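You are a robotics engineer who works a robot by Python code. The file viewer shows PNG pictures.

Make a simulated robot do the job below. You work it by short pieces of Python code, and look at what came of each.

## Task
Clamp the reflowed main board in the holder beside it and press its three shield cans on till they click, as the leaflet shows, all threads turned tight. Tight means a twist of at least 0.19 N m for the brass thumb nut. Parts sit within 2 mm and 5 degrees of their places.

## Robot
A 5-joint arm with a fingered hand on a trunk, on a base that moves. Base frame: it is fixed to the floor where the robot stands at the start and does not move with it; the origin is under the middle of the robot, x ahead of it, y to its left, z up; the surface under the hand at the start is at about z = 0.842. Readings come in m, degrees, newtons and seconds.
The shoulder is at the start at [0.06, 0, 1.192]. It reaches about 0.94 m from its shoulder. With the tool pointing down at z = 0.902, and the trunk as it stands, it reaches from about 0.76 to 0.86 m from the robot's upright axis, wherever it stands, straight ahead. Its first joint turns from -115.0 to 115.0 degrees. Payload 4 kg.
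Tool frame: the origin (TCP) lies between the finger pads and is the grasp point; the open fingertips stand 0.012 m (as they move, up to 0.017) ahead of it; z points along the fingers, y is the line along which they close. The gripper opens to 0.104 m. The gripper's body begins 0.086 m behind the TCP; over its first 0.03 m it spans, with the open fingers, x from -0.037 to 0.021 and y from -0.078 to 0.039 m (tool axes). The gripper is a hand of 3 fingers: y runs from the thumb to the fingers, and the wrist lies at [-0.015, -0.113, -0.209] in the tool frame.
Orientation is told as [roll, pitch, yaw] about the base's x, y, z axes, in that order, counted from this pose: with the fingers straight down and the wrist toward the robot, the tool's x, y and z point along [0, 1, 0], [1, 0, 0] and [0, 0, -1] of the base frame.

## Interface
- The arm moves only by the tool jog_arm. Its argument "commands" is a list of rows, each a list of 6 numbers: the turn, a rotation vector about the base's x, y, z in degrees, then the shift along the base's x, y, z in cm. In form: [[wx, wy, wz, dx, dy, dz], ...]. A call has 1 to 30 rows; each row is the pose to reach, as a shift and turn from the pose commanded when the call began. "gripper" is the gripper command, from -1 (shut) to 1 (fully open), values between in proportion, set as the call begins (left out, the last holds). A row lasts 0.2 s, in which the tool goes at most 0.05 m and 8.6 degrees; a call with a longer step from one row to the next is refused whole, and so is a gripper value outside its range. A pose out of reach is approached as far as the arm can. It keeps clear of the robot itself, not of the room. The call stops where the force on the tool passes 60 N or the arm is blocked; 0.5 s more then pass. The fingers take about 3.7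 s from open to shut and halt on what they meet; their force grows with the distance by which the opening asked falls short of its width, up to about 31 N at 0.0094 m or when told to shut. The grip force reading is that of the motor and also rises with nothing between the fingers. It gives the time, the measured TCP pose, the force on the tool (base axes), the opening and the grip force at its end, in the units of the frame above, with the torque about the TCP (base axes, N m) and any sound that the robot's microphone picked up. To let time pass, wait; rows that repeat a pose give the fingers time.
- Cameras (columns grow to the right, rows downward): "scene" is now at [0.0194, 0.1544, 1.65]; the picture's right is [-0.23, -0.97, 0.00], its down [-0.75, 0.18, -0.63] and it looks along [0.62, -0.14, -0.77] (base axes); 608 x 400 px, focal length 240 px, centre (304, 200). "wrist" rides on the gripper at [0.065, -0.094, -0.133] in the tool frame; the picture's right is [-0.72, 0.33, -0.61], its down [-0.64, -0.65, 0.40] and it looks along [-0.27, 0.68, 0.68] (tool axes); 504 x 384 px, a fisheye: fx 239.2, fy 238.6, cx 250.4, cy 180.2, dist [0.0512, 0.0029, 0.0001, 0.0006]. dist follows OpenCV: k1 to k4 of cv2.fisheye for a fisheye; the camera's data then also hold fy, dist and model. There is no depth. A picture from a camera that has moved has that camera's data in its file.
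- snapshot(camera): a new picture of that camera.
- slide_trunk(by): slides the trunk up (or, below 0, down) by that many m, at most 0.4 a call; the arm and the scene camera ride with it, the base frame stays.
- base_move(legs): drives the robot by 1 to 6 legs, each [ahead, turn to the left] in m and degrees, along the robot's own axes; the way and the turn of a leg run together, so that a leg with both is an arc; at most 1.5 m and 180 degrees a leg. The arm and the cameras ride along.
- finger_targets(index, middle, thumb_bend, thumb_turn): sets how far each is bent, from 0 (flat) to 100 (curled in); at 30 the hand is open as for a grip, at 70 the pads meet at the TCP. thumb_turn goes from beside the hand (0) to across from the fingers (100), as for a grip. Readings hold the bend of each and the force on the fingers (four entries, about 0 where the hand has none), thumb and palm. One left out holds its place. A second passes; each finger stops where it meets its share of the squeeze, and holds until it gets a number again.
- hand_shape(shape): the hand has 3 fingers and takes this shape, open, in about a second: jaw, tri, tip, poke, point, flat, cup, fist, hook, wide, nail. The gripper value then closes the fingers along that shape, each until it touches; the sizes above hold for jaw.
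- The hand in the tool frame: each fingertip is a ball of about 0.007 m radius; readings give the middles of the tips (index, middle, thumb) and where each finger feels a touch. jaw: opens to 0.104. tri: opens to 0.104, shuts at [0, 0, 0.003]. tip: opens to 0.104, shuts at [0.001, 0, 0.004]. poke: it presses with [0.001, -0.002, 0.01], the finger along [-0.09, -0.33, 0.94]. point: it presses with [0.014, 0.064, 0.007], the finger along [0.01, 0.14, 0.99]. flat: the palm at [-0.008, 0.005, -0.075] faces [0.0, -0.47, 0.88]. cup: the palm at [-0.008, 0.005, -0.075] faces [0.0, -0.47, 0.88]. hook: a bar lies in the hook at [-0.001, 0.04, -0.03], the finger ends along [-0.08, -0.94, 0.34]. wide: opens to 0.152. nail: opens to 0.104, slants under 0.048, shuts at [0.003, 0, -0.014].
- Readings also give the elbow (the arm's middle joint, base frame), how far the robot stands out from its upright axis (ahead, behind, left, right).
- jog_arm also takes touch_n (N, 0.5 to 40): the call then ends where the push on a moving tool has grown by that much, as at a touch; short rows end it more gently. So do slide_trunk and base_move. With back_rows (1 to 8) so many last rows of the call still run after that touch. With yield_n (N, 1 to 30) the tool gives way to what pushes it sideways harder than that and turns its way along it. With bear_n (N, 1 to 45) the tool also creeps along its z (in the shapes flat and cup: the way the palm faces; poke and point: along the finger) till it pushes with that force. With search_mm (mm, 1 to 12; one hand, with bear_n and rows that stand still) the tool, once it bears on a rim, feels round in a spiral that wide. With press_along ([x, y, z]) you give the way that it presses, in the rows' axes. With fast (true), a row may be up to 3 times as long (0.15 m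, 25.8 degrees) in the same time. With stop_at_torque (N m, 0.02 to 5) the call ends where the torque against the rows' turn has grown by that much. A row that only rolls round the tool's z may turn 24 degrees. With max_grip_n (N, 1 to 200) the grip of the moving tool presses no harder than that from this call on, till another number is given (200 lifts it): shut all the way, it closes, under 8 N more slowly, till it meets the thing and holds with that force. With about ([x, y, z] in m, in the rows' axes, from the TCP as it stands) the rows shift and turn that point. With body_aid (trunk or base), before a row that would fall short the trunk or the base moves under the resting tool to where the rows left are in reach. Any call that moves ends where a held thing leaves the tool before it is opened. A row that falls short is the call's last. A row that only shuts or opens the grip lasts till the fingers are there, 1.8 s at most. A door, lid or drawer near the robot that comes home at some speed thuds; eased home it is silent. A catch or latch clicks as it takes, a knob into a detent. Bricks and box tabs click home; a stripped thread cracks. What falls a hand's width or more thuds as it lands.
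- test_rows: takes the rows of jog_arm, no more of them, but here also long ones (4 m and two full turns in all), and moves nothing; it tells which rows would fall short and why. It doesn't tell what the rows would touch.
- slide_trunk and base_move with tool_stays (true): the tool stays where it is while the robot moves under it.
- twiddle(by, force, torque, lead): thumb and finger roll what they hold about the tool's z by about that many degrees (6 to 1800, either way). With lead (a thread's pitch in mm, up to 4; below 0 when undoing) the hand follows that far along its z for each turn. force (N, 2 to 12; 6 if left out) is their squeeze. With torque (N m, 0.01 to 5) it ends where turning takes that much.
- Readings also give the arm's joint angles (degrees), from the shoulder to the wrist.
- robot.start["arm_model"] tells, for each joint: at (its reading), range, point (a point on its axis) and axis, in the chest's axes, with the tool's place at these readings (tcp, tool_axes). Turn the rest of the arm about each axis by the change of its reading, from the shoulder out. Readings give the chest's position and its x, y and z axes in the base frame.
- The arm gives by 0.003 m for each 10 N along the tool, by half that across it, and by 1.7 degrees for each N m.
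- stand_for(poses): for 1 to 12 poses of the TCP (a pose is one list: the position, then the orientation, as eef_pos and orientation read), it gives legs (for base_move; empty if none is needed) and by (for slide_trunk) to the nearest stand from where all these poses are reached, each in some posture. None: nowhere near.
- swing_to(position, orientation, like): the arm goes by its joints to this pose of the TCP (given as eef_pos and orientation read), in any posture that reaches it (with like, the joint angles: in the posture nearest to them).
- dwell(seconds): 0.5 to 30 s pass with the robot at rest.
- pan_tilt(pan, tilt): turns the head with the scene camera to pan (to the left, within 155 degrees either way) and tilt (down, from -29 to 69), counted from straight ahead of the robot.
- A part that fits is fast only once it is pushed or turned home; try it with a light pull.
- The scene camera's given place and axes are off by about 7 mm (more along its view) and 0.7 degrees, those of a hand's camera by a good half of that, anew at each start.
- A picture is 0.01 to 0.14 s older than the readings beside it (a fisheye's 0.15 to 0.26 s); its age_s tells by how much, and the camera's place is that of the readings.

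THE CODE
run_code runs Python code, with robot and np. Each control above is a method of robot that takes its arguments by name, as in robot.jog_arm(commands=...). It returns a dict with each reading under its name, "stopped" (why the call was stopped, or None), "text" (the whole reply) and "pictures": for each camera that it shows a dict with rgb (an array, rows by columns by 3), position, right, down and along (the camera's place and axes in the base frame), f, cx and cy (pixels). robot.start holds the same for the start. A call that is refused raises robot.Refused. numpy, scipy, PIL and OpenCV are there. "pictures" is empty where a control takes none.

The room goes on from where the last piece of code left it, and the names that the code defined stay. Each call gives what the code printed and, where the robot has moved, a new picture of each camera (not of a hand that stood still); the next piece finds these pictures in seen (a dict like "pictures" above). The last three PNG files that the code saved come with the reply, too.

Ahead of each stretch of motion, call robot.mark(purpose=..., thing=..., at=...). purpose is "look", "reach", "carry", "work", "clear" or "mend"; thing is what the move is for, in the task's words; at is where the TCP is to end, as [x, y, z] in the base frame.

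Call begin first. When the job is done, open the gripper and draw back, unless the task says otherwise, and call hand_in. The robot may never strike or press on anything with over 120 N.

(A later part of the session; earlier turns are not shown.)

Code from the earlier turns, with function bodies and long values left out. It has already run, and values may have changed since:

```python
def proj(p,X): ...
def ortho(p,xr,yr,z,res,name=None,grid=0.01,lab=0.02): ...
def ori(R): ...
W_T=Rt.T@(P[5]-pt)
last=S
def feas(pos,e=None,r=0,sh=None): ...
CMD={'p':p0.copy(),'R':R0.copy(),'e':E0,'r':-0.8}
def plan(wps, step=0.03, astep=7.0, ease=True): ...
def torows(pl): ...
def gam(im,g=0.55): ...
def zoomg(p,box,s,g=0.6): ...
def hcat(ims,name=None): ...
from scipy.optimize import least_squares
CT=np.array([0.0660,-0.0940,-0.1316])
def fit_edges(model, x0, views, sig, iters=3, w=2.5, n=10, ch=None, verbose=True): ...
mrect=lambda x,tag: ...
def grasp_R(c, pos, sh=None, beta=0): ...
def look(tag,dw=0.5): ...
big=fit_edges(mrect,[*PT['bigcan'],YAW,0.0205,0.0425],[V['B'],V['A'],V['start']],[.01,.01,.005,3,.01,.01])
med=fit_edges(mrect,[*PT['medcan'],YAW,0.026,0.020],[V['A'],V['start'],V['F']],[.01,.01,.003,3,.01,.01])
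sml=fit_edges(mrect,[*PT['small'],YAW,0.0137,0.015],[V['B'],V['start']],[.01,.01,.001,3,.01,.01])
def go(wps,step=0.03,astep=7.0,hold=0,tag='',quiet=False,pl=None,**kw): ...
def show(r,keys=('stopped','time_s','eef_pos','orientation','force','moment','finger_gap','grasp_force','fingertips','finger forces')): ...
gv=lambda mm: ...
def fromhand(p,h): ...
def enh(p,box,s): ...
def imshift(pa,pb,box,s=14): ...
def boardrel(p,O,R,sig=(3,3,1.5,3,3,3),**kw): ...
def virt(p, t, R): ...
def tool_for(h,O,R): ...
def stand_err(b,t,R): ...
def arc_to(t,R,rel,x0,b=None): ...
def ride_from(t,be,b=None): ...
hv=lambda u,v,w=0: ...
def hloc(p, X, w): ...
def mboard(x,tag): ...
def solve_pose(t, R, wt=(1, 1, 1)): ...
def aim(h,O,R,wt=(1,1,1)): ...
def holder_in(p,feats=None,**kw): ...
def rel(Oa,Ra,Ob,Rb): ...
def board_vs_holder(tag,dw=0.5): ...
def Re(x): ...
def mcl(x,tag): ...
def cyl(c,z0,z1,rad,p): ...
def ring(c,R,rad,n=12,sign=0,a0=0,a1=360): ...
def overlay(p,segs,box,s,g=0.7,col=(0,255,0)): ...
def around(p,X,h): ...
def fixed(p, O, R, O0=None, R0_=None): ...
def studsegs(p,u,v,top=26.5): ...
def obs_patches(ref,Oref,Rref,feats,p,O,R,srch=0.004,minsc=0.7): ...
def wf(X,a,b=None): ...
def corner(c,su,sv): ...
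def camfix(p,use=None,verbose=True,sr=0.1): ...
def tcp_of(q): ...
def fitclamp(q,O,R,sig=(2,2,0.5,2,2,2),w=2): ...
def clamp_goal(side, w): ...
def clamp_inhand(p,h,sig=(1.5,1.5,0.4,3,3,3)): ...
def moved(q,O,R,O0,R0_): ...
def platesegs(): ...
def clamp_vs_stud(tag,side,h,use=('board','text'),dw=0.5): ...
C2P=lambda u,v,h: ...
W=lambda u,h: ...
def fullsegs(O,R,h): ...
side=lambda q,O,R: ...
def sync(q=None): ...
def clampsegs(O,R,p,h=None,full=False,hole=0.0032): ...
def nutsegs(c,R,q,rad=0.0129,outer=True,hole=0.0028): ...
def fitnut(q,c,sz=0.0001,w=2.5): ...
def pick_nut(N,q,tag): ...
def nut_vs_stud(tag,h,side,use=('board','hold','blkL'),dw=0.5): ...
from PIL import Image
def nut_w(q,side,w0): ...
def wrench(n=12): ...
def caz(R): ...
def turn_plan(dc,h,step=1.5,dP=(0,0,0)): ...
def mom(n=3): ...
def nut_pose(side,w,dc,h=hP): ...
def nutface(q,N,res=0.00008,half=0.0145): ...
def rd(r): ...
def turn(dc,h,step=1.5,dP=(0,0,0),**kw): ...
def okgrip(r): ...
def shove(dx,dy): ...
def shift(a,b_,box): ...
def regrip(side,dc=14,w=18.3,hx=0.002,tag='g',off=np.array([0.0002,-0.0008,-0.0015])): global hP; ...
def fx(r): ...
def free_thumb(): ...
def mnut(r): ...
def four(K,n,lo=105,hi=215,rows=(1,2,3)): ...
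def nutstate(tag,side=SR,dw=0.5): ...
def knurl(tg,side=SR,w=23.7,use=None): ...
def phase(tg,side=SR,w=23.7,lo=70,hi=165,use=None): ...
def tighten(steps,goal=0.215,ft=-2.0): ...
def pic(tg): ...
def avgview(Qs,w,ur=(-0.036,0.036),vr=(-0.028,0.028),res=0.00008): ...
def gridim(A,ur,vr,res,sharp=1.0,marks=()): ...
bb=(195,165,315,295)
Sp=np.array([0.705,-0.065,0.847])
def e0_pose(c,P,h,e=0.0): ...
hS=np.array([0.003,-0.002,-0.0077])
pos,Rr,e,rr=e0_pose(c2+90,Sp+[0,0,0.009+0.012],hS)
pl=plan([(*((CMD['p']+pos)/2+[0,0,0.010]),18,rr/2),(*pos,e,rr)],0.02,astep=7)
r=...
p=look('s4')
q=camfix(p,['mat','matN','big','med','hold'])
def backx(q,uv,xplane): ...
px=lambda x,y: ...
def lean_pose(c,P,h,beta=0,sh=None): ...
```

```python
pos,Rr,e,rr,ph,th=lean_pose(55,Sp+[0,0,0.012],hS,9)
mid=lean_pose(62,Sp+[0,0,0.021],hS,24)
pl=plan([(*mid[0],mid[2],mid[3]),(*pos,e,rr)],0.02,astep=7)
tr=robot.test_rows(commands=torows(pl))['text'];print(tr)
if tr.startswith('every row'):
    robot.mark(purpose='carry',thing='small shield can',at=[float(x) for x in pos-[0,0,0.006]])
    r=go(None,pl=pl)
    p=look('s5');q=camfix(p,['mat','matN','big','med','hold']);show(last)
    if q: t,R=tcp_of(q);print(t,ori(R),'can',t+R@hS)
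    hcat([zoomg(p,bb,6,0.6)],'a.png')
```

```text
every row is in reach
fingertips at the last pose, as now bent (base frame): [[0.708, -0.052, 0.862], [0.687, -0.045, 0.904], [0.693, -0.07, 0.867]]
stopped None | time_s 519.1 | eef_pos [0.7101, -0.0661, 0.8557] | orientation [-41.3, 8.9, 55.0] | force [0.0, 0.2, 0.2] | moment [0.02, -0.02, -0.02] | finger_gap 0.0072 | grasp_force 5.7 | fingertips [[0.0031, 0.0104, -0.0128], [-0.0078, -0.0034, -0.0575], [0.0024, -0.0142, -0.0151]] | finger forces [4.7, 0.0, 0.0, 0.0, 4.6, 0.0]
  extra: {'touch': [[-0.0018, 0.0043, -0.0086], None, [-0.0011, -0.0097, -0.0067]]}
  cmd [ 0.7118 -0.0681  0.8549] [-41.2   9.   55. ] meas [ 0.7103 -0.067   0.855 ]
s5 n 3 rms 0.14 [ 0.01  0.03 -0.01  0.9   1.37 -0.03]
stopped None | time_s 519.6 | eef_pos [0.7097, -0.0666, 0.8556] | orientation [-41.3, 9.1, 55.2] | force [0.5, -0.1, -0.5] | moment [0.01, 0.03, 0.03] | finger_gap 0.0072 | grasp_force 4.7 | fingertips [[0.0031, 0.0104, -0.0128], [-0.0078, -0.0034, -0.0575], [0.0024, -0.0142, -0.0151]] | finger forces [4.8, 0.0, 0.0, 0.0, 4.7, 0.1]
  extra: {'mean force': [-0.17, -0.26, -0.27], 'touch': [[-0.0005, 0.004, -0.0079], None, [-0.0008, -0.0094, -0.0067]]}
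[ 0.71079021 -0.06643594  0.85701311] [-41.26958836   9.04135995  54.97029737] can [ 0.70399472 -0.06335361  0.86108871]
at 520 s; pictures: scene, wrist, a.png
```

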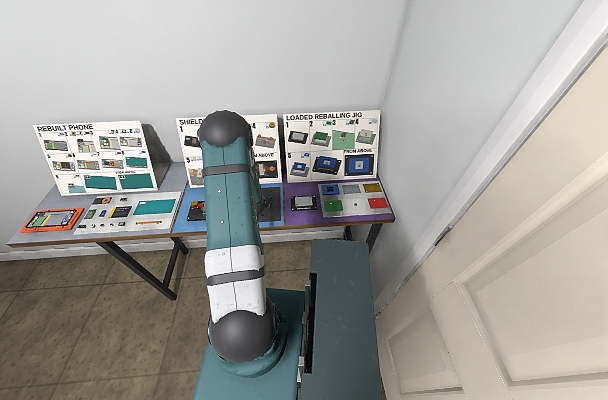

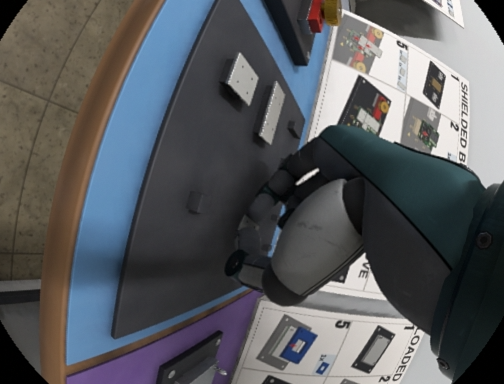

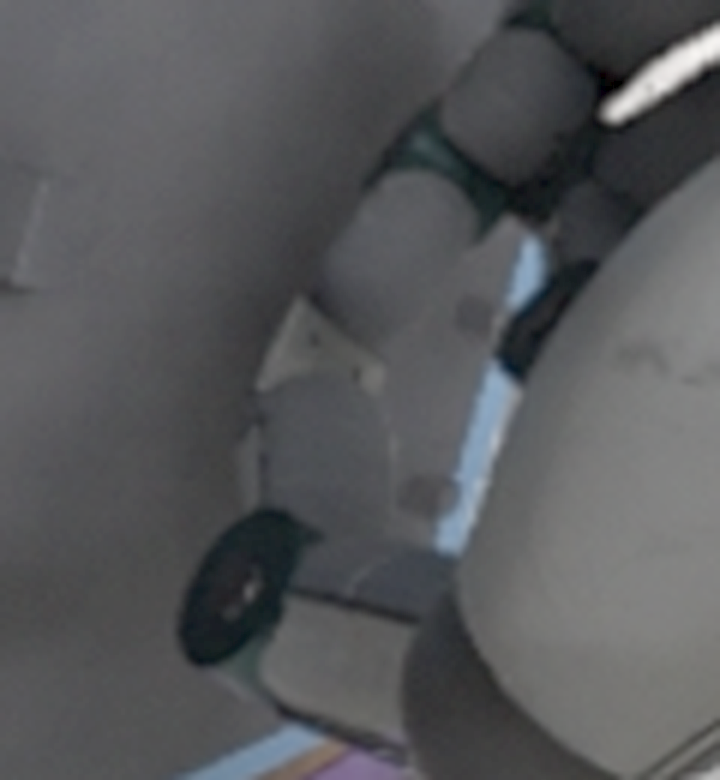

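```python
r=go([tuple(CMD['p']-[0,0,0.0088])],0.0009,touch_n=2.2)
p=look('s6');q=camfix(p,['mat','matN','big','med','hold']);show(last)
if q: t,R=tcp_of(q);print(t,ori(R),'can',t+R@hS)
hcat([zoomg(p,bb,6,0.5)],'a.png')
```

```text
stopped stopped in row 10: the force on the tool changed by as much as was asked; the commanded pose now lies on the row's line, as far along as the tool got | time_s 522.4 | eef_pos [0.7107, -0.066, 0.8462] | orientation [-41.3, 9.1, 55.2] | force [0.5, -0.8, 1.4] | moment [0.02, 0.03, 0.04] | finger_gap 0.0073 | grasp_force 5.2 | fingertips [[0.0031, 0.0104, -0.0128], [-0.0078, -0.0034, -0.0575], [0.0028, -0.0127, -0.0153]] | finger forces [6.8, 0.0, 0.0, 0.1, 6.0, 0.0]
  extra: {'touch': [[0.0002, 0.0058, -0.0071], None, [-0.0009, -0.0082, -0.0079]]}
  cmd [ 0.7118 -0.0681  0.8461] [-41.2    9.    54.99] meas [ 0.7098 -0.0671  0.8461]
s6 n 3 rms 0.19 [ 0.01  0.04 -0.01  2.13  0.74 -0.23]
stopped None | time_s 522.9 | eef_pos [0.7107, -0.066, 0.8462] | orientation [-41.3, 9.1, 55.2] | force [-0.7, -0.3, 0.9] | moment [0.0, 0.02, 0.02] | finger_gap 0.0073 | grasp_force 5.1 | fingertips [[0.0031, 0.0104, -0.0128], [-0.0078, -0.0034, -0.0575], [0.0028, -0.0127, -0.0153]] | finger forces [6.6, 0.0, 0.0, 0.1, 5.9, 0.0]
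  extra: {'mean force': [0.09, -0.19, 0.84], 'touch': [[-0.0003, 0.0063, -0.0071], None, [-0.0009, -0.0079, -0.0085]]}
[ 0.7111928  -0.06577616  0.84869062] [-41.24605526   9.08510561  55.12404763] can [ 0.70439239 -0.06271002  0.85277024]
at 523 s; pictures: scene, wrist, a.png
```

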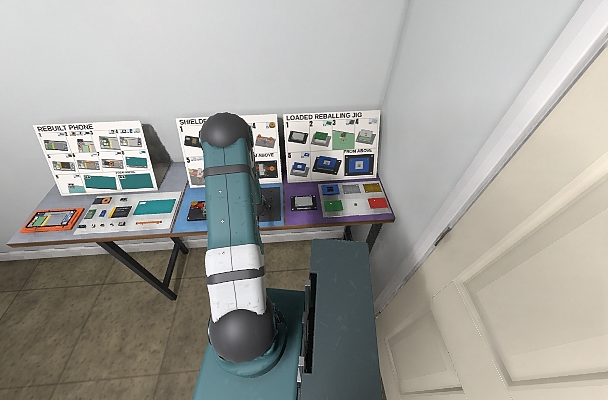

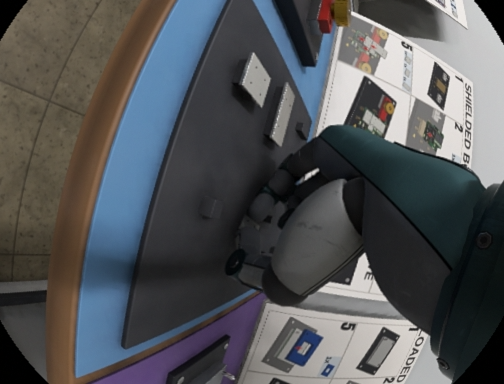

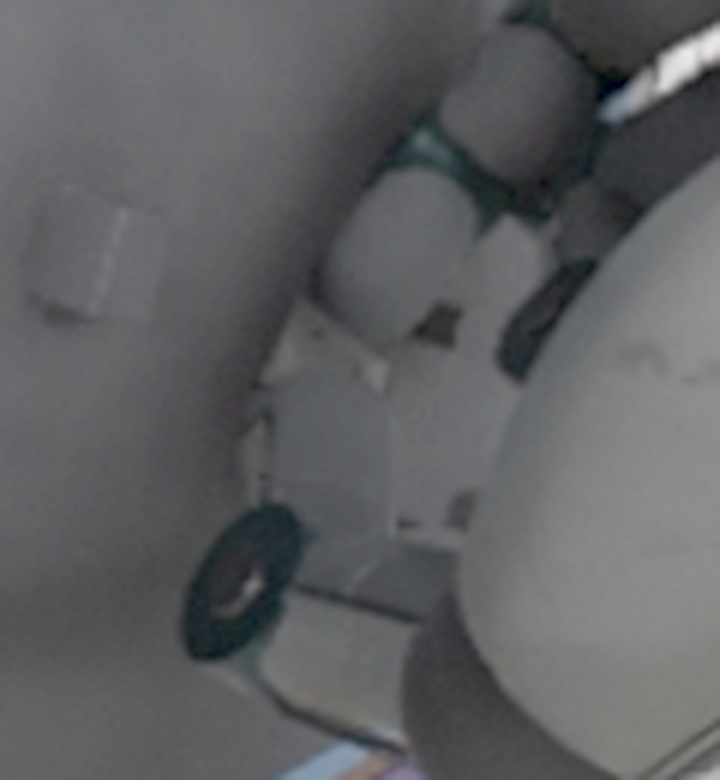

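```python
P0=CMD['p'].copy()
robot.mark(purpose='clear',thing='small shield can',at=[float(x) for x in P0+[0,0,0.02]])
r=go([tuple(P0),tuple(P0),tuple(P0+[0,0,0.001])],gripper=gv(24))
if r['stopped']: CMD['p']=P0.copy()
p=look('s7');q=camfix(p,['mat','matN','big','med','hold']);show(last)
hcat([zoomg(p,bb,6,0.5)],'a.png')
```

```text
stopped None | time_s 524.6 | eef_pos [0.7106, -0.0666, 0.8475] | orientation [-41.3, 9.1, 55.2] | force [0.7, -0.1, 0.4] | moment [-0.01, -0.02, 0.01] | finger_gap 0.0268 | grasp_force 0.1 | fingertips [[0.0019, 0.0199, -0.0141], [-0.0082, -0.0037, -0.0463], [0.0027, -0.0197, -0.0157]] | finger forces [0.0, 0.0, 0.1, 0.0, 0.0, 0.0]
  cmd [ 0.7118 -0.0681  0.8471] [-41.2   9.   55. ] meas [ 0.7095 -0.0673  0.8469]
s7 n 3 rms 0.17 [ 0.01  0.04 -0.    1.69  2.11 -0.1 ]
stopped None | time_s 525.1 | eef_pos [0.7107, -0.0667, 0.8475] | orientation [-41.3, 9.1, 55.2] | force [0.1, 0.3, 0.2] | moment [-0.01, -0.01, 0.0] | finger_gap 0.0248 | grasp_force 0.1 | fingertips [[0.0019, 0.0199, -0.0141], [-0.0082, -0.0037, -0.0463], [0.0027, -0.0197, -0.0157]] | finger forces [0.1, 0.0, 0.0, 0.0, 0.0, 0.0]
  extra: {'mean force': [-0.12, -0.17, -0.33]}
at 525 s; pictures: scene, wrist, a.png
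```

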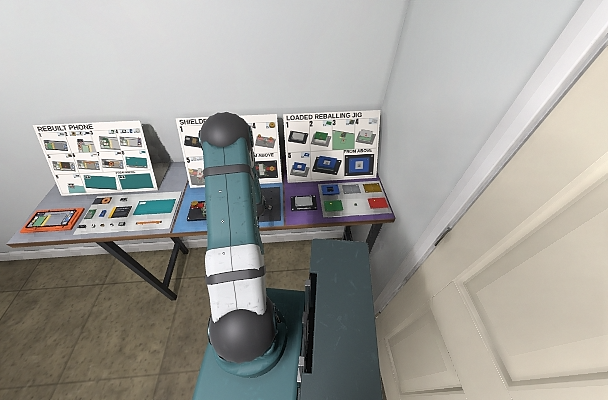

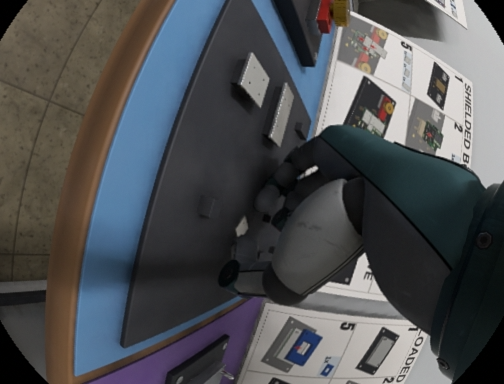

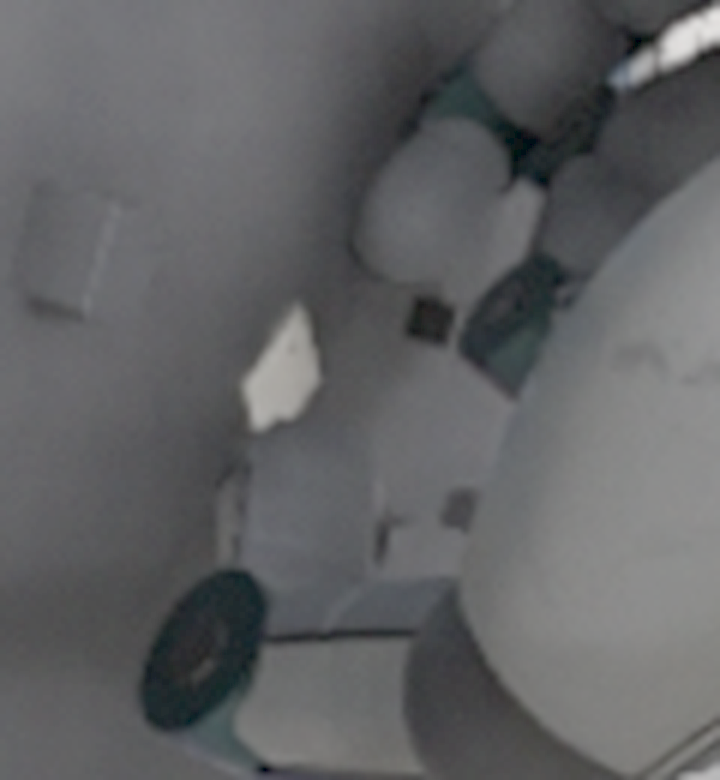

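```python
Qs=[camfix(pic(k),['mat','matN','big','med','hold'],verbose=False) for k in ('k1','k2g','s0','s3','s4')]+[camfix(pic('k0'),['board','hold','text','mat','big','med'],verbose=False)]
med2=fit_edges(mrect,med,Qs,[.002,.002,.001,2,.0005,.0005]);big2=fit_edges(mrect,big,Qs,[.002,.002,.001,2,.0005,.0005])
Qs2=Qs[:3];sml2=fit_edges(mrect,sml,Qs2,[.002,.002,.001,2,.0005,.0005])
hM=np.array([0.0012,-0.0015,-0.0084])
pos,Rr,e,rr,ph,th=lean_pose(med[3],med[:3]+[0,0,0.016],hM,-1);print(ph,th)
robot.mark(purpose='reach',thing='medium shield can',at=[float(x) for x in pos-[0,0,0.016]])
P0=CMD['p'].copy()
r=go([tuple(P0+[0,0,0.008]),(*(P0+[-0.005,0.008,0.025]),CMD['e']-2,CMD['r']+10),(*(pos+[0.004,-0.01,0.012]),e,rr-5),(*pos,e,rr)],0.02,astep=7.5,gripper=gv(32))
p=look('d0');q=camfix(p,['mat','matN','big','med','hold','text','board']);t,R=tcp_of(q);print(t,ori(R))
ortho(Qs[0],(0.60,0.82),(-0.14,0.09),0.853,0.00025,'b.png');gam(Image.open('b.png'),0.55).save('b.png')
hcat([overlay(q,mrect(med2,0),bb,6),zoomg(p,bb,6,0.6)],'a.png')
```

```text
n 240 rms px 0.14 x [0.6497, 0.0128, 0.8555, 4.295, 0.0258, 0.0197] sd [0.0, 0.0, 0.0, 0.1183, 0.0, 0.0]
n 240 rms px 0.15 x [0.6976, 0.0185, 0.8552, 4.438, 0.0206, 0.0422] sd [0.0, 0.0, 0.0001, 0.1028, 0.0, 0.0]
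n 114 rms px 0.27 x [0.6554, -0.0721, 0.849, 4.2109, 0.0131, 0.0142] sd [0.0, 0.0, 0.0001, 0.3229, 0.0, 0.0001]
7.093028927661849 13.332685796049807
stopped None | time_s 528.2 | eef_pos [0.6492, 0.0147, 0.8639] | orientation [7.0, -1.3, 4.7] | force [0.0, -0.1, 0.4] | moment [-0.03, 0.02, 0.01] | finger_gap 0.0324 | grasp_force 0.0 | fingertips [[0.0018, 0.0238, -0.0144], [-0.0082, -0.0037, -0.0463], [0.0014, -0.024, -0.0157]] | finger forces [0.1, 0.0, 0.0, 0.0, 0.0, 0.0]
  cmd [0.6514 0.0128 0.863 ] [ 7.09 -1.    4.23] meas [0.6487 0.0134 0.8628]
d0 n 18 rms 0.22 [ 0.04  0.14  0.11  0.52 -0.65 -0.6 ]
[0.64903306 0.0137658  0.86395637] [ 6.96640222 -1.0084365   4.7623647 ]
at 529 s; pictures: scene, wrist, b.png, a.png
```

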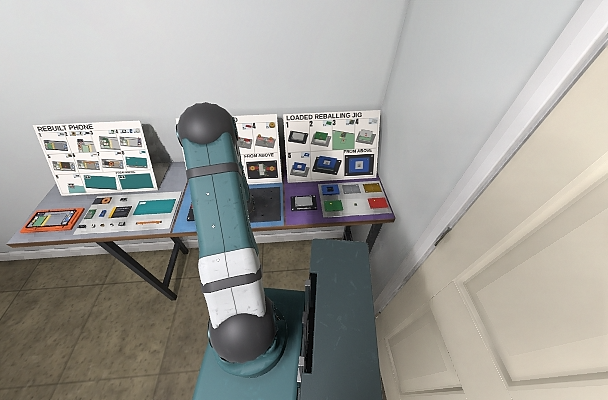

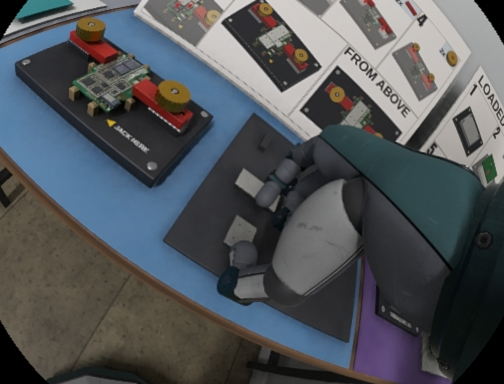

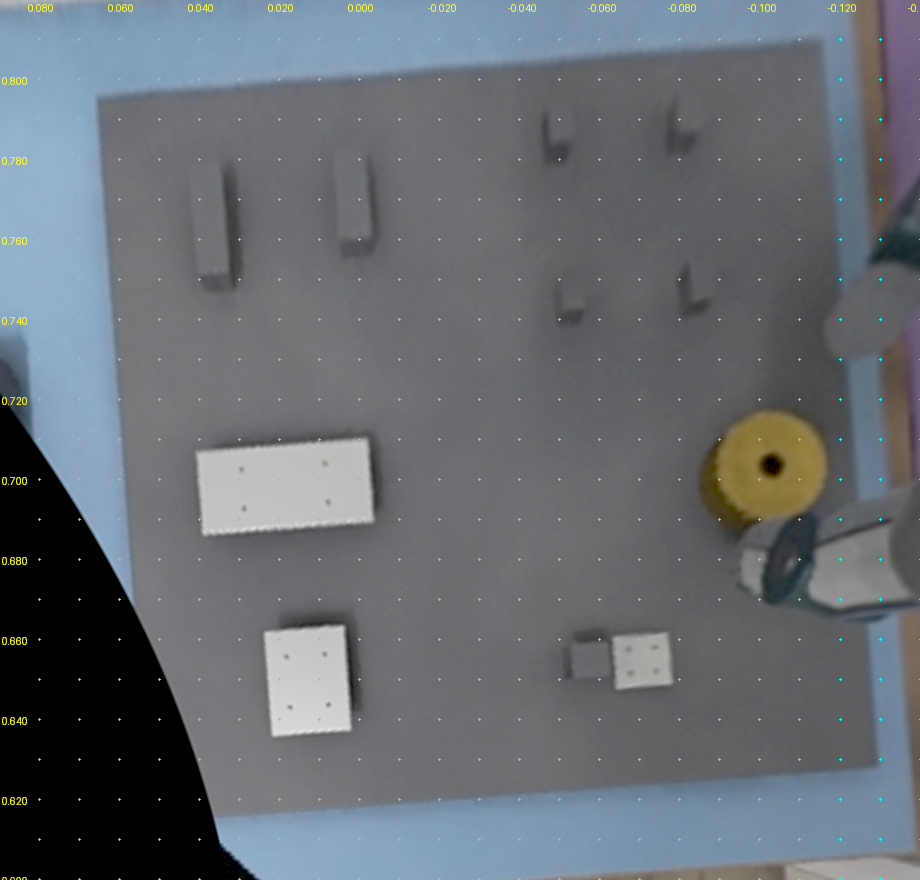

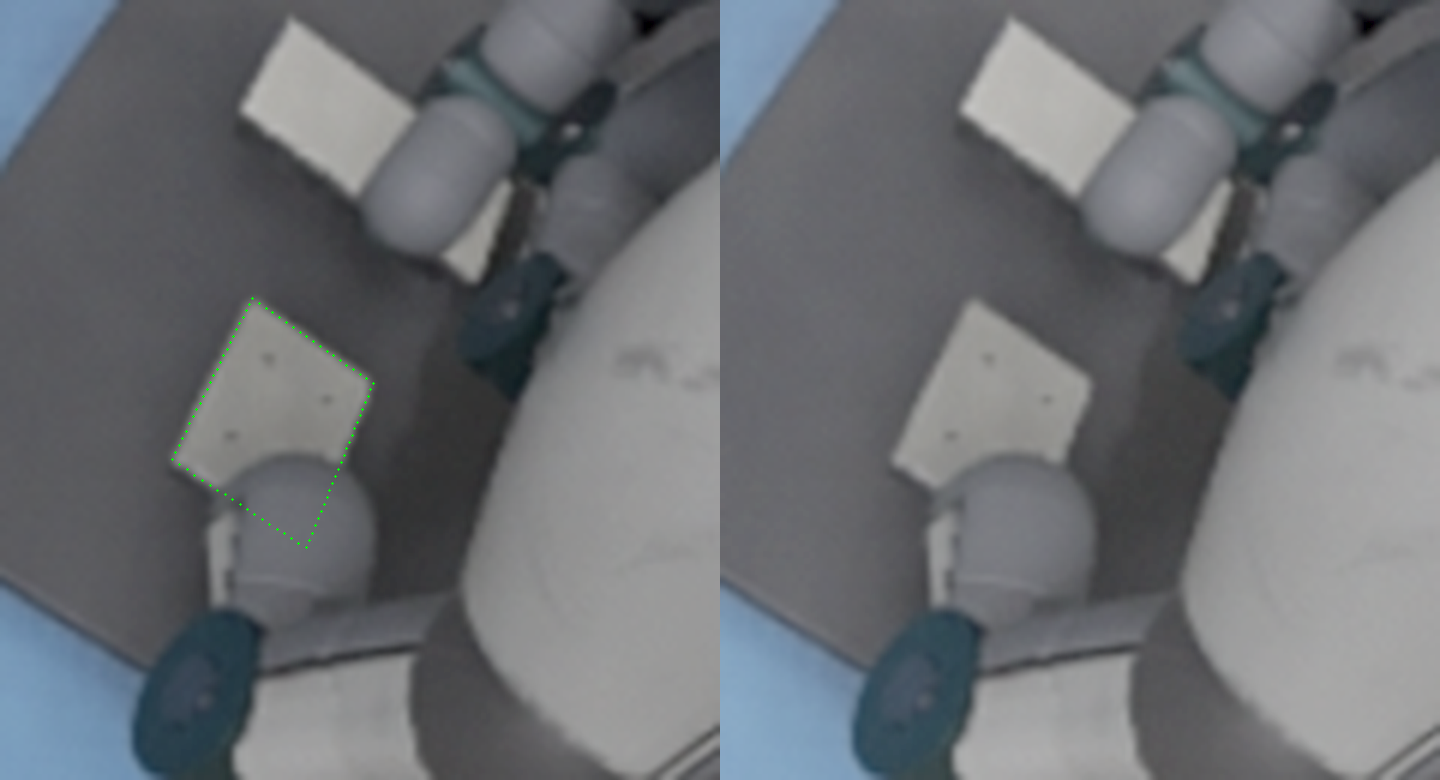

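```python
med=med2;big=big2
hM=np.array([0.0012,-0.0015,-0.0089])
FM=['mat','matN','big','hold','text','board']
T=CMD['p']+(med[:3]-R@hM-t)
r=go([tuple(T+[0,0,0.008]),tuple(T+[0,0,0.002]),tuple(T)],0.004)
p=look('d1');q=camfix(p,FM);t,R=tcp_of(q);print(t,ori(R))
m_=fit_edges(mrect,med,[q],[.002,.002,.00005,2,.0001,.0001]);print('can in tool',(R.T@(m_[:3]-t)*1000).round(1),(R.T@(med[:3]-t)*1000).round(1))
hcat([overlay(q,mrect(med,0),bb,6),zoomg(p,bb,6,0.6)],'a.png')
```

```text
stopped None | time_s 530.1 | eef_pos [0.6516, 0.013, 0.8474] | orientation [6.9, -1.3, 4.6] | force [-0.9, 0.8, 0.1] | moment [0.0, 0.0, 0.01] | finger_gap 0.0324 | grasp_force 0.0 | fingertips [[0.0018, 0.0238, -0.0144], [-0.0082, -0.0037, -0.0463], [0.0014, -0.024, -0.0157]] | finger forces [0.0, 0.1, 0.1, 0.0, 0.1, 0.0]
  cmd [0.6537 0.0119 0.8456] [ 7.09 -1.    4.07] meas [0.6518 0.0122 0.8466]
d1 n 12 rms 0.21 [ 0.15  0.16  0.11  0.11 -0.72  0.29]
[0.65204767 0.01249325 0.84787664] [ 6.89620851 -0.9924997   4.6928585 ]
n 33 rms px 0.11 x [0.6496, 0.0129, 0.8555, 4.4595, 0.026, 0.0199] sd [0.0001, 0.0, 0.0001, 0.3381, 0.0001, 0.0001]
can in tool [ 1.5 -2.3 -7.5] [ 1.4 -2.1 -7.5]
at 531 s; pictures: scene, wrist, a.png
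```

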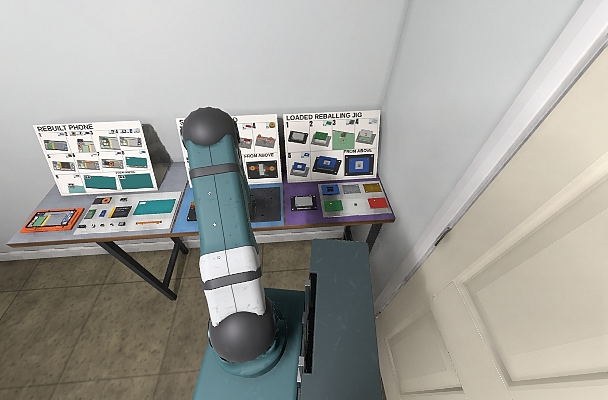

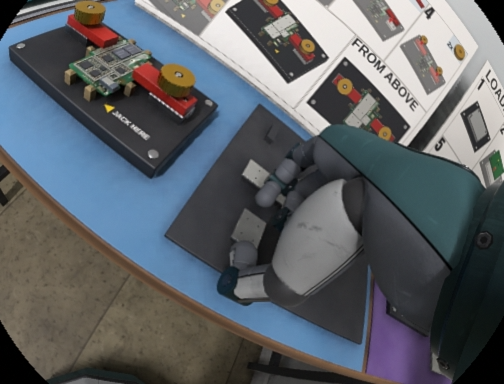

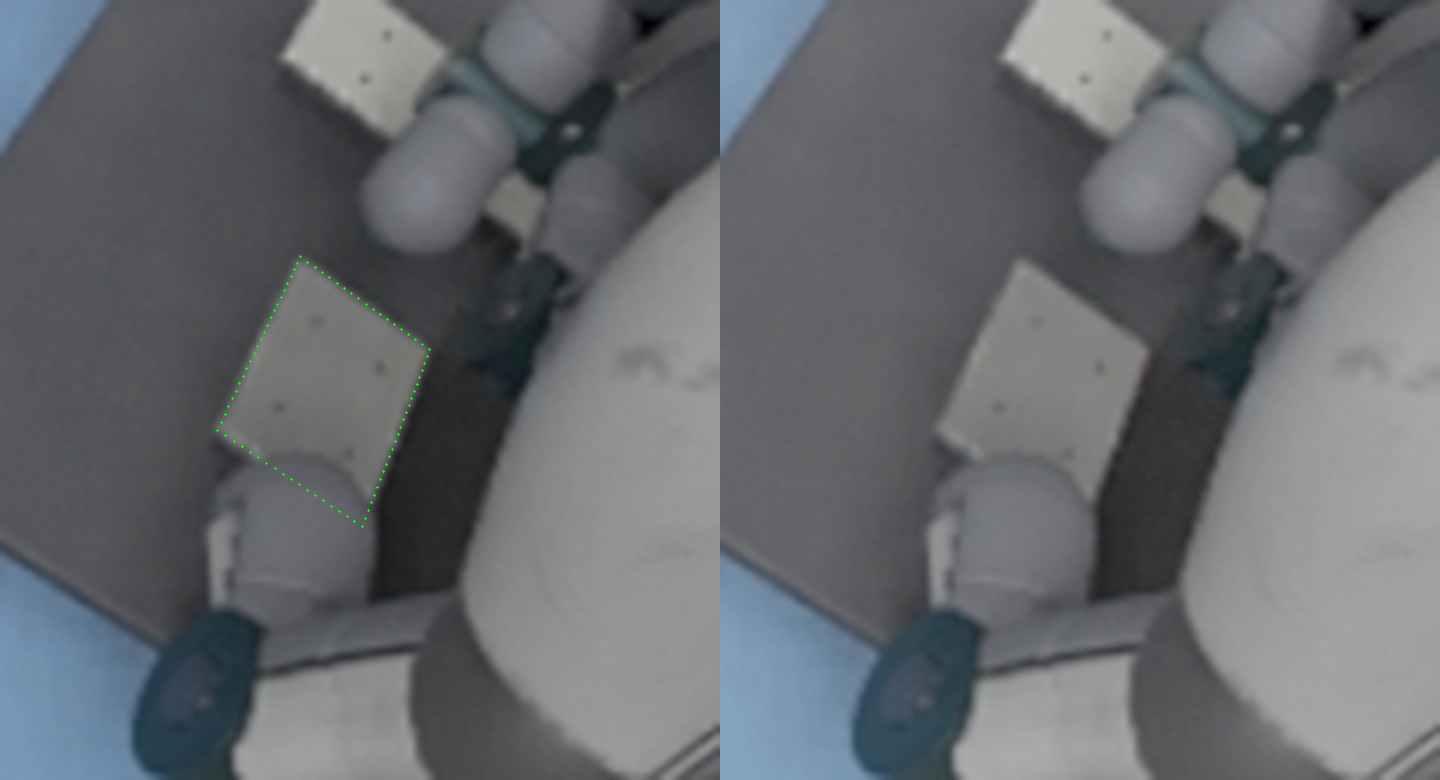

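```python
hM=np.array([0.0012,-0.0015,-0.0088])
T=CMD['p']+(med[:3]-R@hM-t)
r=go([tuple(T)],quiet=True)
p=look('d2');q=camfix(p,FM+['med']);t,R=tcp_of(q);h_=R.T@(med[:3]-t);print('can in tool',(h_*1000).round(2))
if abs(h_[2]-hM[2])<0.00045:
    r=go([tuple(T)],hold=1,gripper=-1,max_grip_n=5)
    p=look('d3');q=camfix(p,FM);t,R=tcp_of(q);print('old can in tool',(R.T@(med[:3]-t)*1000).round(2));show(last)
hcat([overlay(q,mrect(med,0),bb,6),zoomg(p,bb,6,0.6)],'a.png')
```

```text
d2 n 14 rms 0.16 [-0.02  0.13  0.12  1.47 -0.15  0.43]
can in tool [ 1.56 -1.03 -9.34]
at 532 s; pictures: scene, wrist, a.png
```

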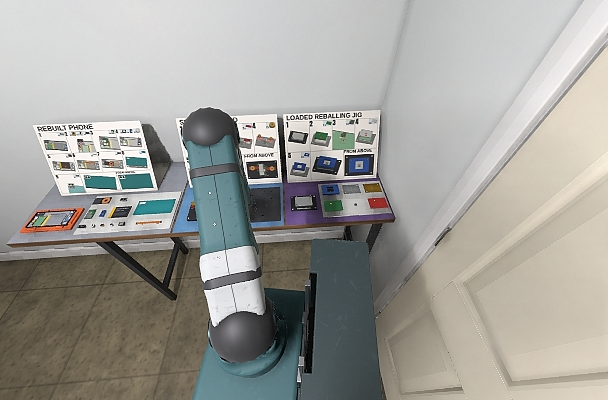

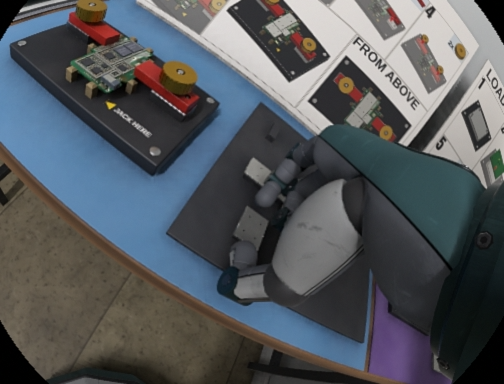

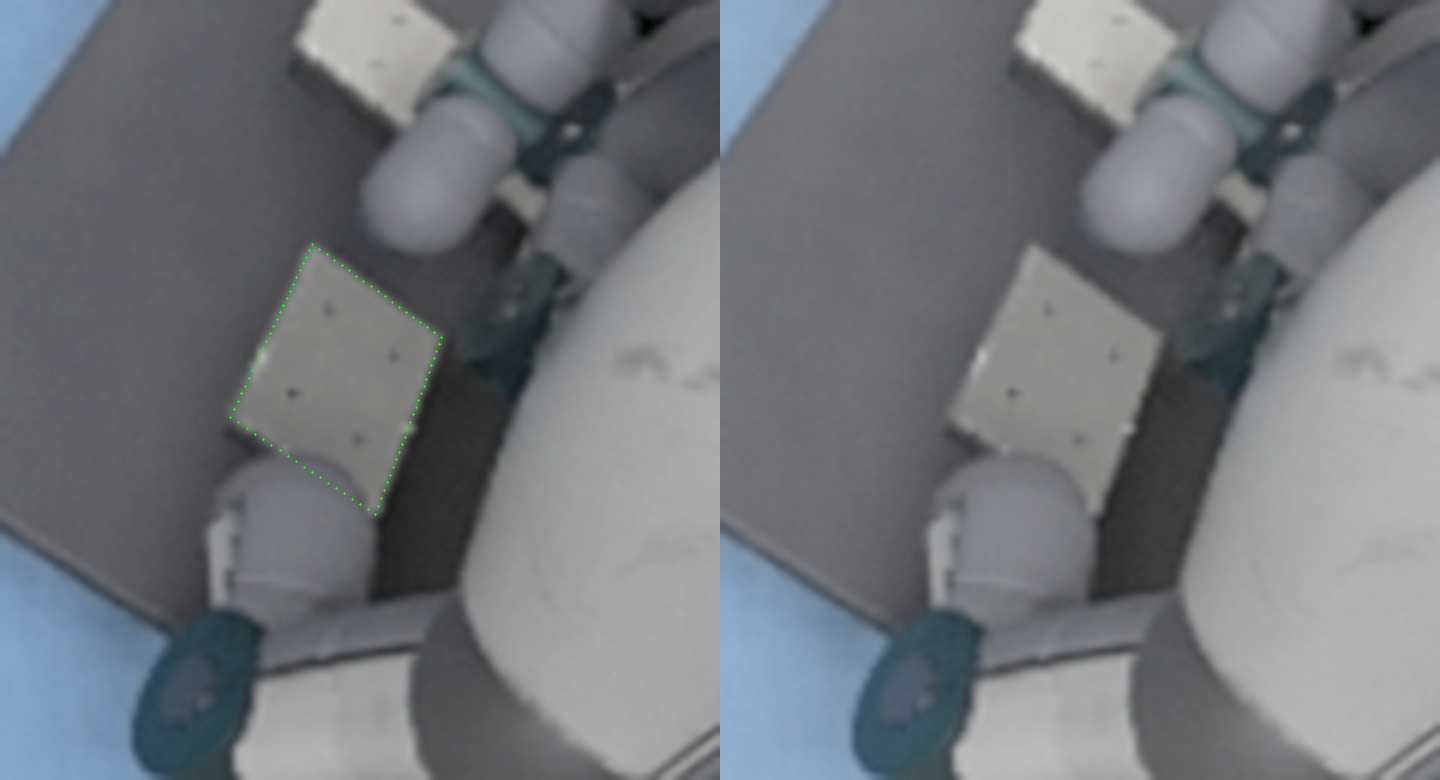

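```python
r=go([tuple(CMD['p'])],hold=1,gripper=-1,max_grip_n=5)
p=look('d3');q=camfix(p,FM);t,R=tcp_of(q);print('old can in tool',(R.T@(med[:3]-t)*1000).round(2));show(last)
hcat([overlay(q,mrect(med,0),bb,6),zoomg(p,bb,6,0.6)],'a.png')
```

```text
stopped None | time_s 533.1 | eef_pos [0.6514, 0.0129, 0.8462] | orientation [6.9, -1.3, 4.7] | force [-0.3, -0.1, 1.3] | moment [-0.01, 0.02, 0.02] | finger_gap 0.0195 | grasp_force 4.8 | fingertips [[0.0034, 0.0169, -0.0126], [-0.0089, -0.0041, -0.0527], [0.0017, -0.0188, -0.0161]] | finger forces [6.1, 0.0, 0.0, 0.0, 6.4, 0.1]
  extra: {'mean force': [-0.22, -0.09, 0.67], 'touch': [[-0.0006, 0.0114, -0.0077], None, [-0.0012, -0.0129, -0.0073]]}
  cmd [0.6531 0.0123 0.8443] [ 7.09 -1.    4.12] meas [0.6511 0.012  0.8452]
d3 n 13 rms 0.21 [ 0.07  0.25  0.12 -0.01 -2.06 -0.94]
old can in tool [ 1.55 -1.18 -9.19]
stopped None | time_s 533.6 | eef_pos [0.6514, 0.0129, 0.8463] | orientation [6.8, -1.2, 4.7] | force [0.5, -0.9, 2.1] | moment [0.0, 0.02, 0.02] | finger_gap 0.0195 | grasp_force 5.1 | fingertips [[0.0034, 0.0169, -0.0126], [-0.009, -0.0037, -0.0563], [0.0017, -0.0188, -0.0161]] | finger forces [6.3, 0.0, 0.1, 0.0, 6.5, 0.1]
  extra: {'mean force': [-0.06, 0.07, 1.82], 'touch': [[-0.0002, 0.0114, -0.0079], None, [-0.0008, -0.0132, -0.0068]]}
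at 534 s; pictures: scene, wrist, a.png
```

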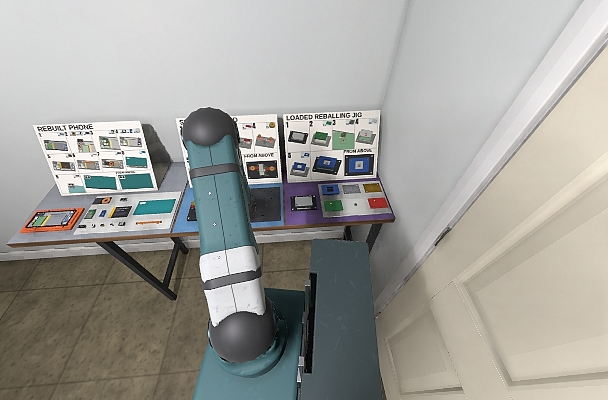

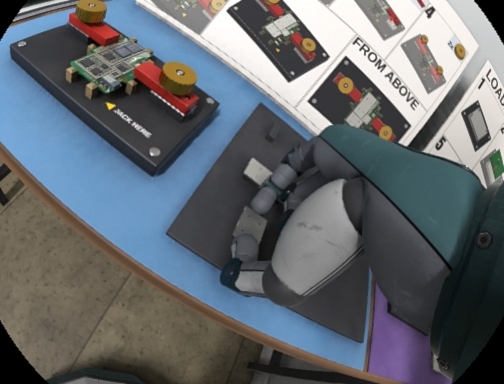

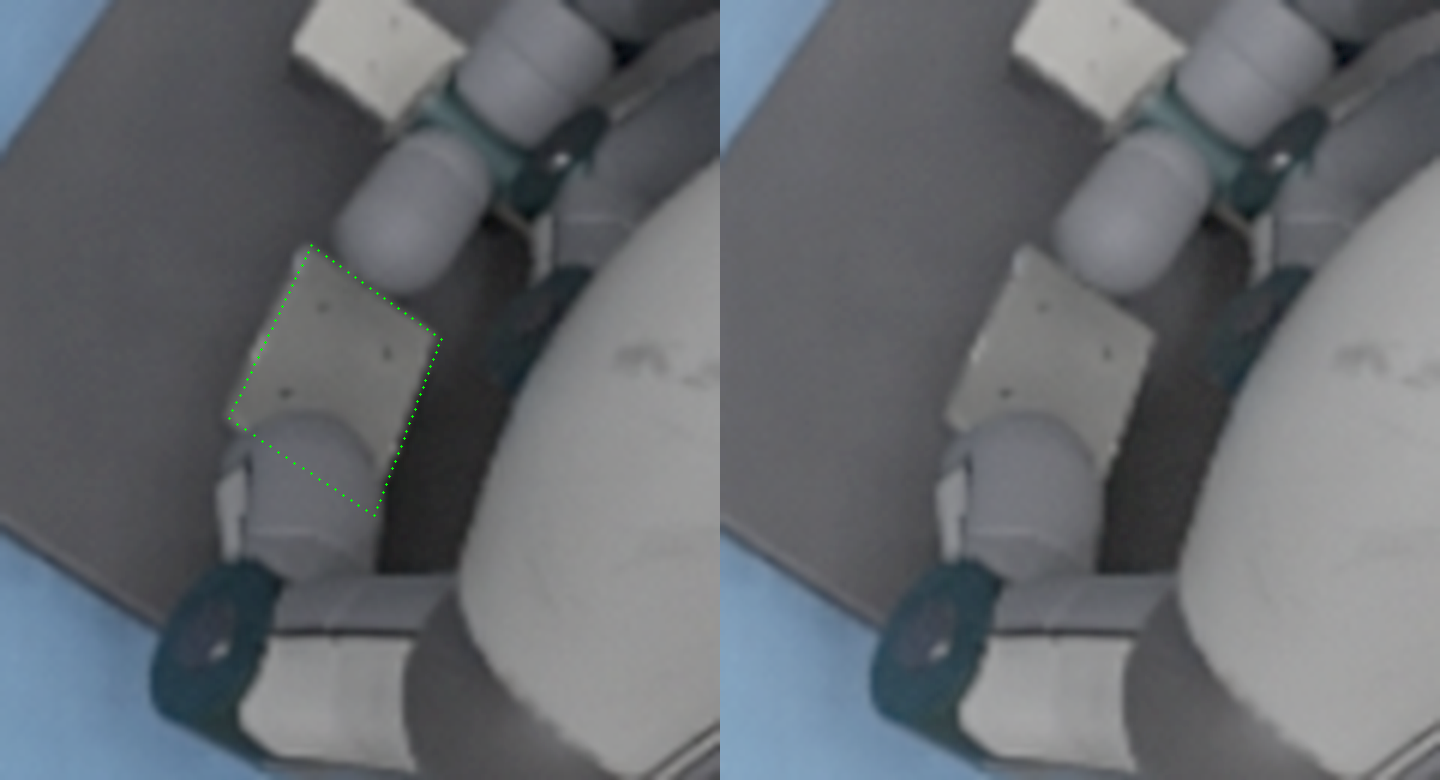

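```python
hM=np.array([0.002,-0.001,-0.0084])
Sm=np.array([0.716,-0.023,0.847]);th=caz(feas(Sm))
pos,Rr,e,rr,ph,th=lean_pose(th+48,Sm+[0,0,0.018],hM,8);print(ph,th,caz(Rr),e,rr)
P0=CMD['p'].copy()
pl=plan([tuple(P0+[0,0,0.004]),tuple(P0+[0,0,0.012]),(*(P0+[0.008,-0.004,0.024]),CMD['e'],CMD['r']-8),(*(pos+[-0.015,0.008,0.012]),e-5,rr+20),(*pos,e,rr)],0.02,astep=7)
tr=robot.test_rows(commands=torows(pl))['text'];print(tr)
robot.mark(purpose='carry',thing='medium shield can',at=[float(x) for x in pos-[0,0,0.009]])
r=go(None,pl=pl)
p=look('d4');q=camfix(p,FM);show(last)
if q: t,R=tcp_of(q);print(t,ori(R),'can',t+R@hM)
hcat([zoomg(p,bb,6,0.5)],'a.png')
```

```text
-38.92271130763354 12.388863764206034 56.955759043949826 45.64653048258982 -60.46807602375328
every row is in reach
fingertips at the last pose, as now bent (base frame): [[0.721, -0.005, 0.867], [0.698, -0.008, 0.91], [0.702, -0.034, 0.874]]
stopped None | time_s 536.9 | eef_pos [0.7216, -0.0253, 0.8617] | orientation [-39.1, 8.2, 57.2] | force [0.0, -0.3, -0.4] | moment [0.0, -0.02, -0.01] | finger_gap 0.0192 | grasp_force 5.4 | fingertips [[0.0034, 0.0169, -0.0126], [-0.0093, -0.0029, -0.0566], [0.0028, -0.0193, -0.0138]] | finger forces [5.5, 0.0, 0.1, 0.0, 5.6, 0.1]
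  extra: {'touch': [[-0.0017, 0.0122, -0.0066], None, [-0.0002, -0.0133, -0.0066]]}
  cmd [ 0.7219 -0.0265  0.8596] [-38.92   8.    56.96] meas [ 0.7207 -0.0261  0.8607]
d4 n 3 rms 0.17 [ 0.03  0.01 -0.01  0.75 -0.69 -0.45]
stopped None | time_s 537.4 | eef_pos [0.7217, -0.0255, 0.8613] | orientation [-39.0, 8.1, 57.1] | force [-0.3, 0.2, 0.3] | moment [0.03, -0.02, -0.03] | finger_gap 0.0192 | grasp_force 4.9 | fingertips [[0.0034, 0.0169, -0.0126], [-0.0093, -0.0029, -0.0566], [0.0028, -0.0193, -0.0138]] | finger forces [5.5, 0.0, 0.0, 0.0, 5.6, 0.0]
  extra: {'mean force': [0.22, 0.11, 0.21], 'touch': [[-0.001, 0.0125, -0.0072], None, [-0.001, -0.0127, -0.0066]]}
[ 0.72135312 -0.02493637  0.86157448] [-39.0261403    8.14129327  57.1354842 ] can [ 0.71547283 -0.02142806  0.86692929]
at 537 s; pictures: scene, wrist, a.png
```

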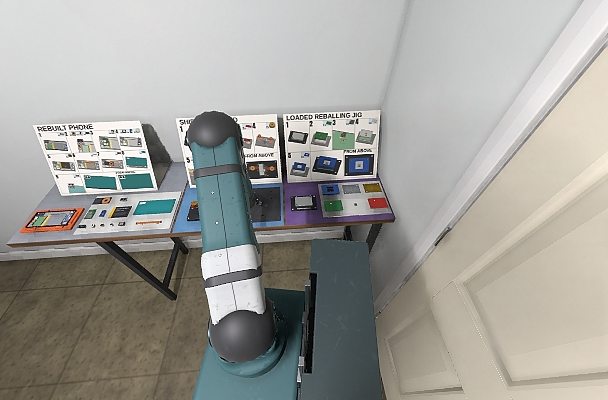

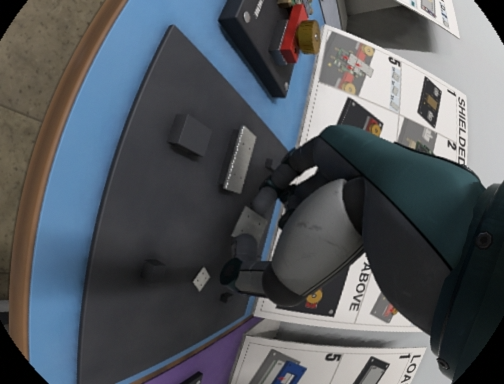

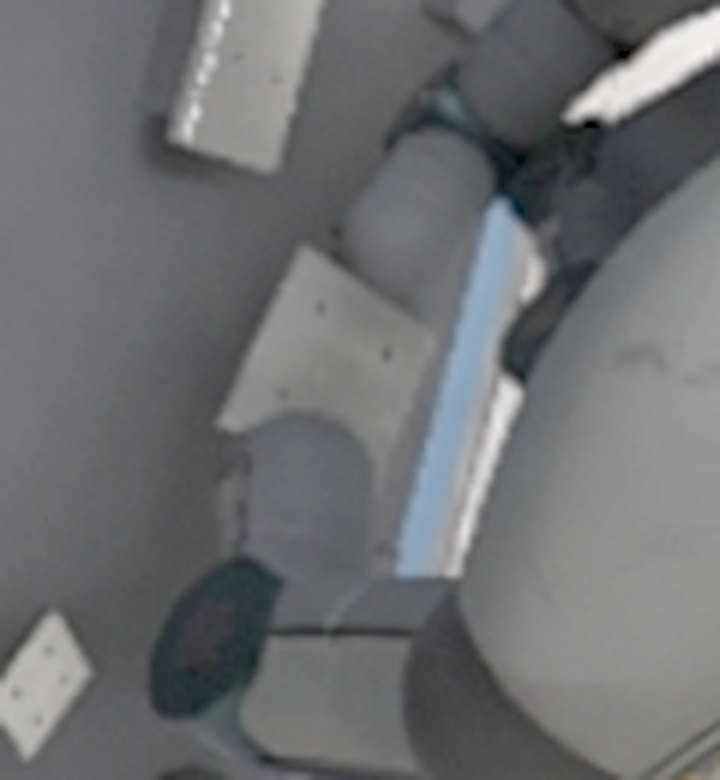

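```python
P0=CMD['p'].copy()
pl=plan([tuple(P0-[0,0,0.006])],0.003);CMD_=dict(CMD);CMD['p']=P0-[0,0,0.006];pl+=plan([tuple(P0-[0,0,0.0125])],0.0009);CMD.update(CMD_)
r=go(None,pl=pl,touch_n=2.2)
print('went',(P0-CMD['p'])[2])
if (P0-CMD['p'])[2]>0.0085:
    P0=CMD['p'].copy()
    robot.mark(purpose='clear',thing='medium shield can',at=[float(x) for x in P0+[0,0,0.02]])
    r=go([tuple(P0),tuple(P0),tuple(P0+[0,0,0.001])],gripper=gv(32))
    if r['stopped']: CMD['p']=P0.copy()
p=look('d5');q=camfix(p,FM);show(last)
hcat([zoomg(p,bb,6,0.5)],'a.png')
```

```text
stopped None | time_s 539.7 | eef_pos [0.7197, -0.0268, 0.8497] | orientation [-39.0, 8.1, 57.1] | force [-0.2, 0.2, 1.0] | moment [0.03, -0.01, 0.02] | finger_gap 0.0192 | grasp_force 5.2 | fingertips [[0.0034, 0.0169, -0.0126], [-0.0093, -0.0029, -0.0566], [0.0028, -0.0193, -0.0138]] | finger forces [6.5, 0.0, 0.1, 0.0, 6.5, 0.0]
  extra: {'touch': [[-0.0005, 0.012, -0.0077], None, [-0.0011, -0.0142, -0.0072]]}
  cmd [ 0.7219 -0.0265  0.8471] [-38.92   8.    56.95] meas [ 0.7197 -0.0267  0.8487]
went 0.012499999999999956
stopped None | time_s 541.1 | eef_pos [0.7201, -0.0252, 0.8503] | orientation [-39.1, 8.1, 57.2] | force [-0.3, 0.2, -0.4] | moment [0.04, 0.01, -0.02] | finger_gap 0.0313 | grasp_force 0.1 | fingertips [[0.0018, 0.0238, -0.0133], [-0.0099, -0.0033, -0.0489], [0.0016, -0.0242, -0.0147]] | finger forces [0.0, 0.1, 0.1, 0.0, 0.1, 0.0]
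  cmd [ 0.7219 -0.0265  0.8481] [-38.92   8.    56.96] meas [ 0.7197 -0.0261  0.8487]
d5 too few
stopped None | time_s 541.6 | eef_pos [0.7201, -0.0252, 0.8503] | orientation [-39.1, 8.1, 57.2] | force [0.4, 0.0, 0.4] | moment [-0.01, 0.0, -0.01] | finger_gap 0.0316 | grasp_force 0.0 | fingertips [[0.0018, 0.0238, -0.0133], [-0.0086, -0.0047, -0.0467], [0.0016, -0.0242, -0.0147]] | finger forces [0.1, 0.1, 0.0, 0.0, 0.0, 0.1]
  extra: {'mean force': [0.12, 0.28, -0.22]}
at 542 s; pictures: scene, wrist, a.png
```

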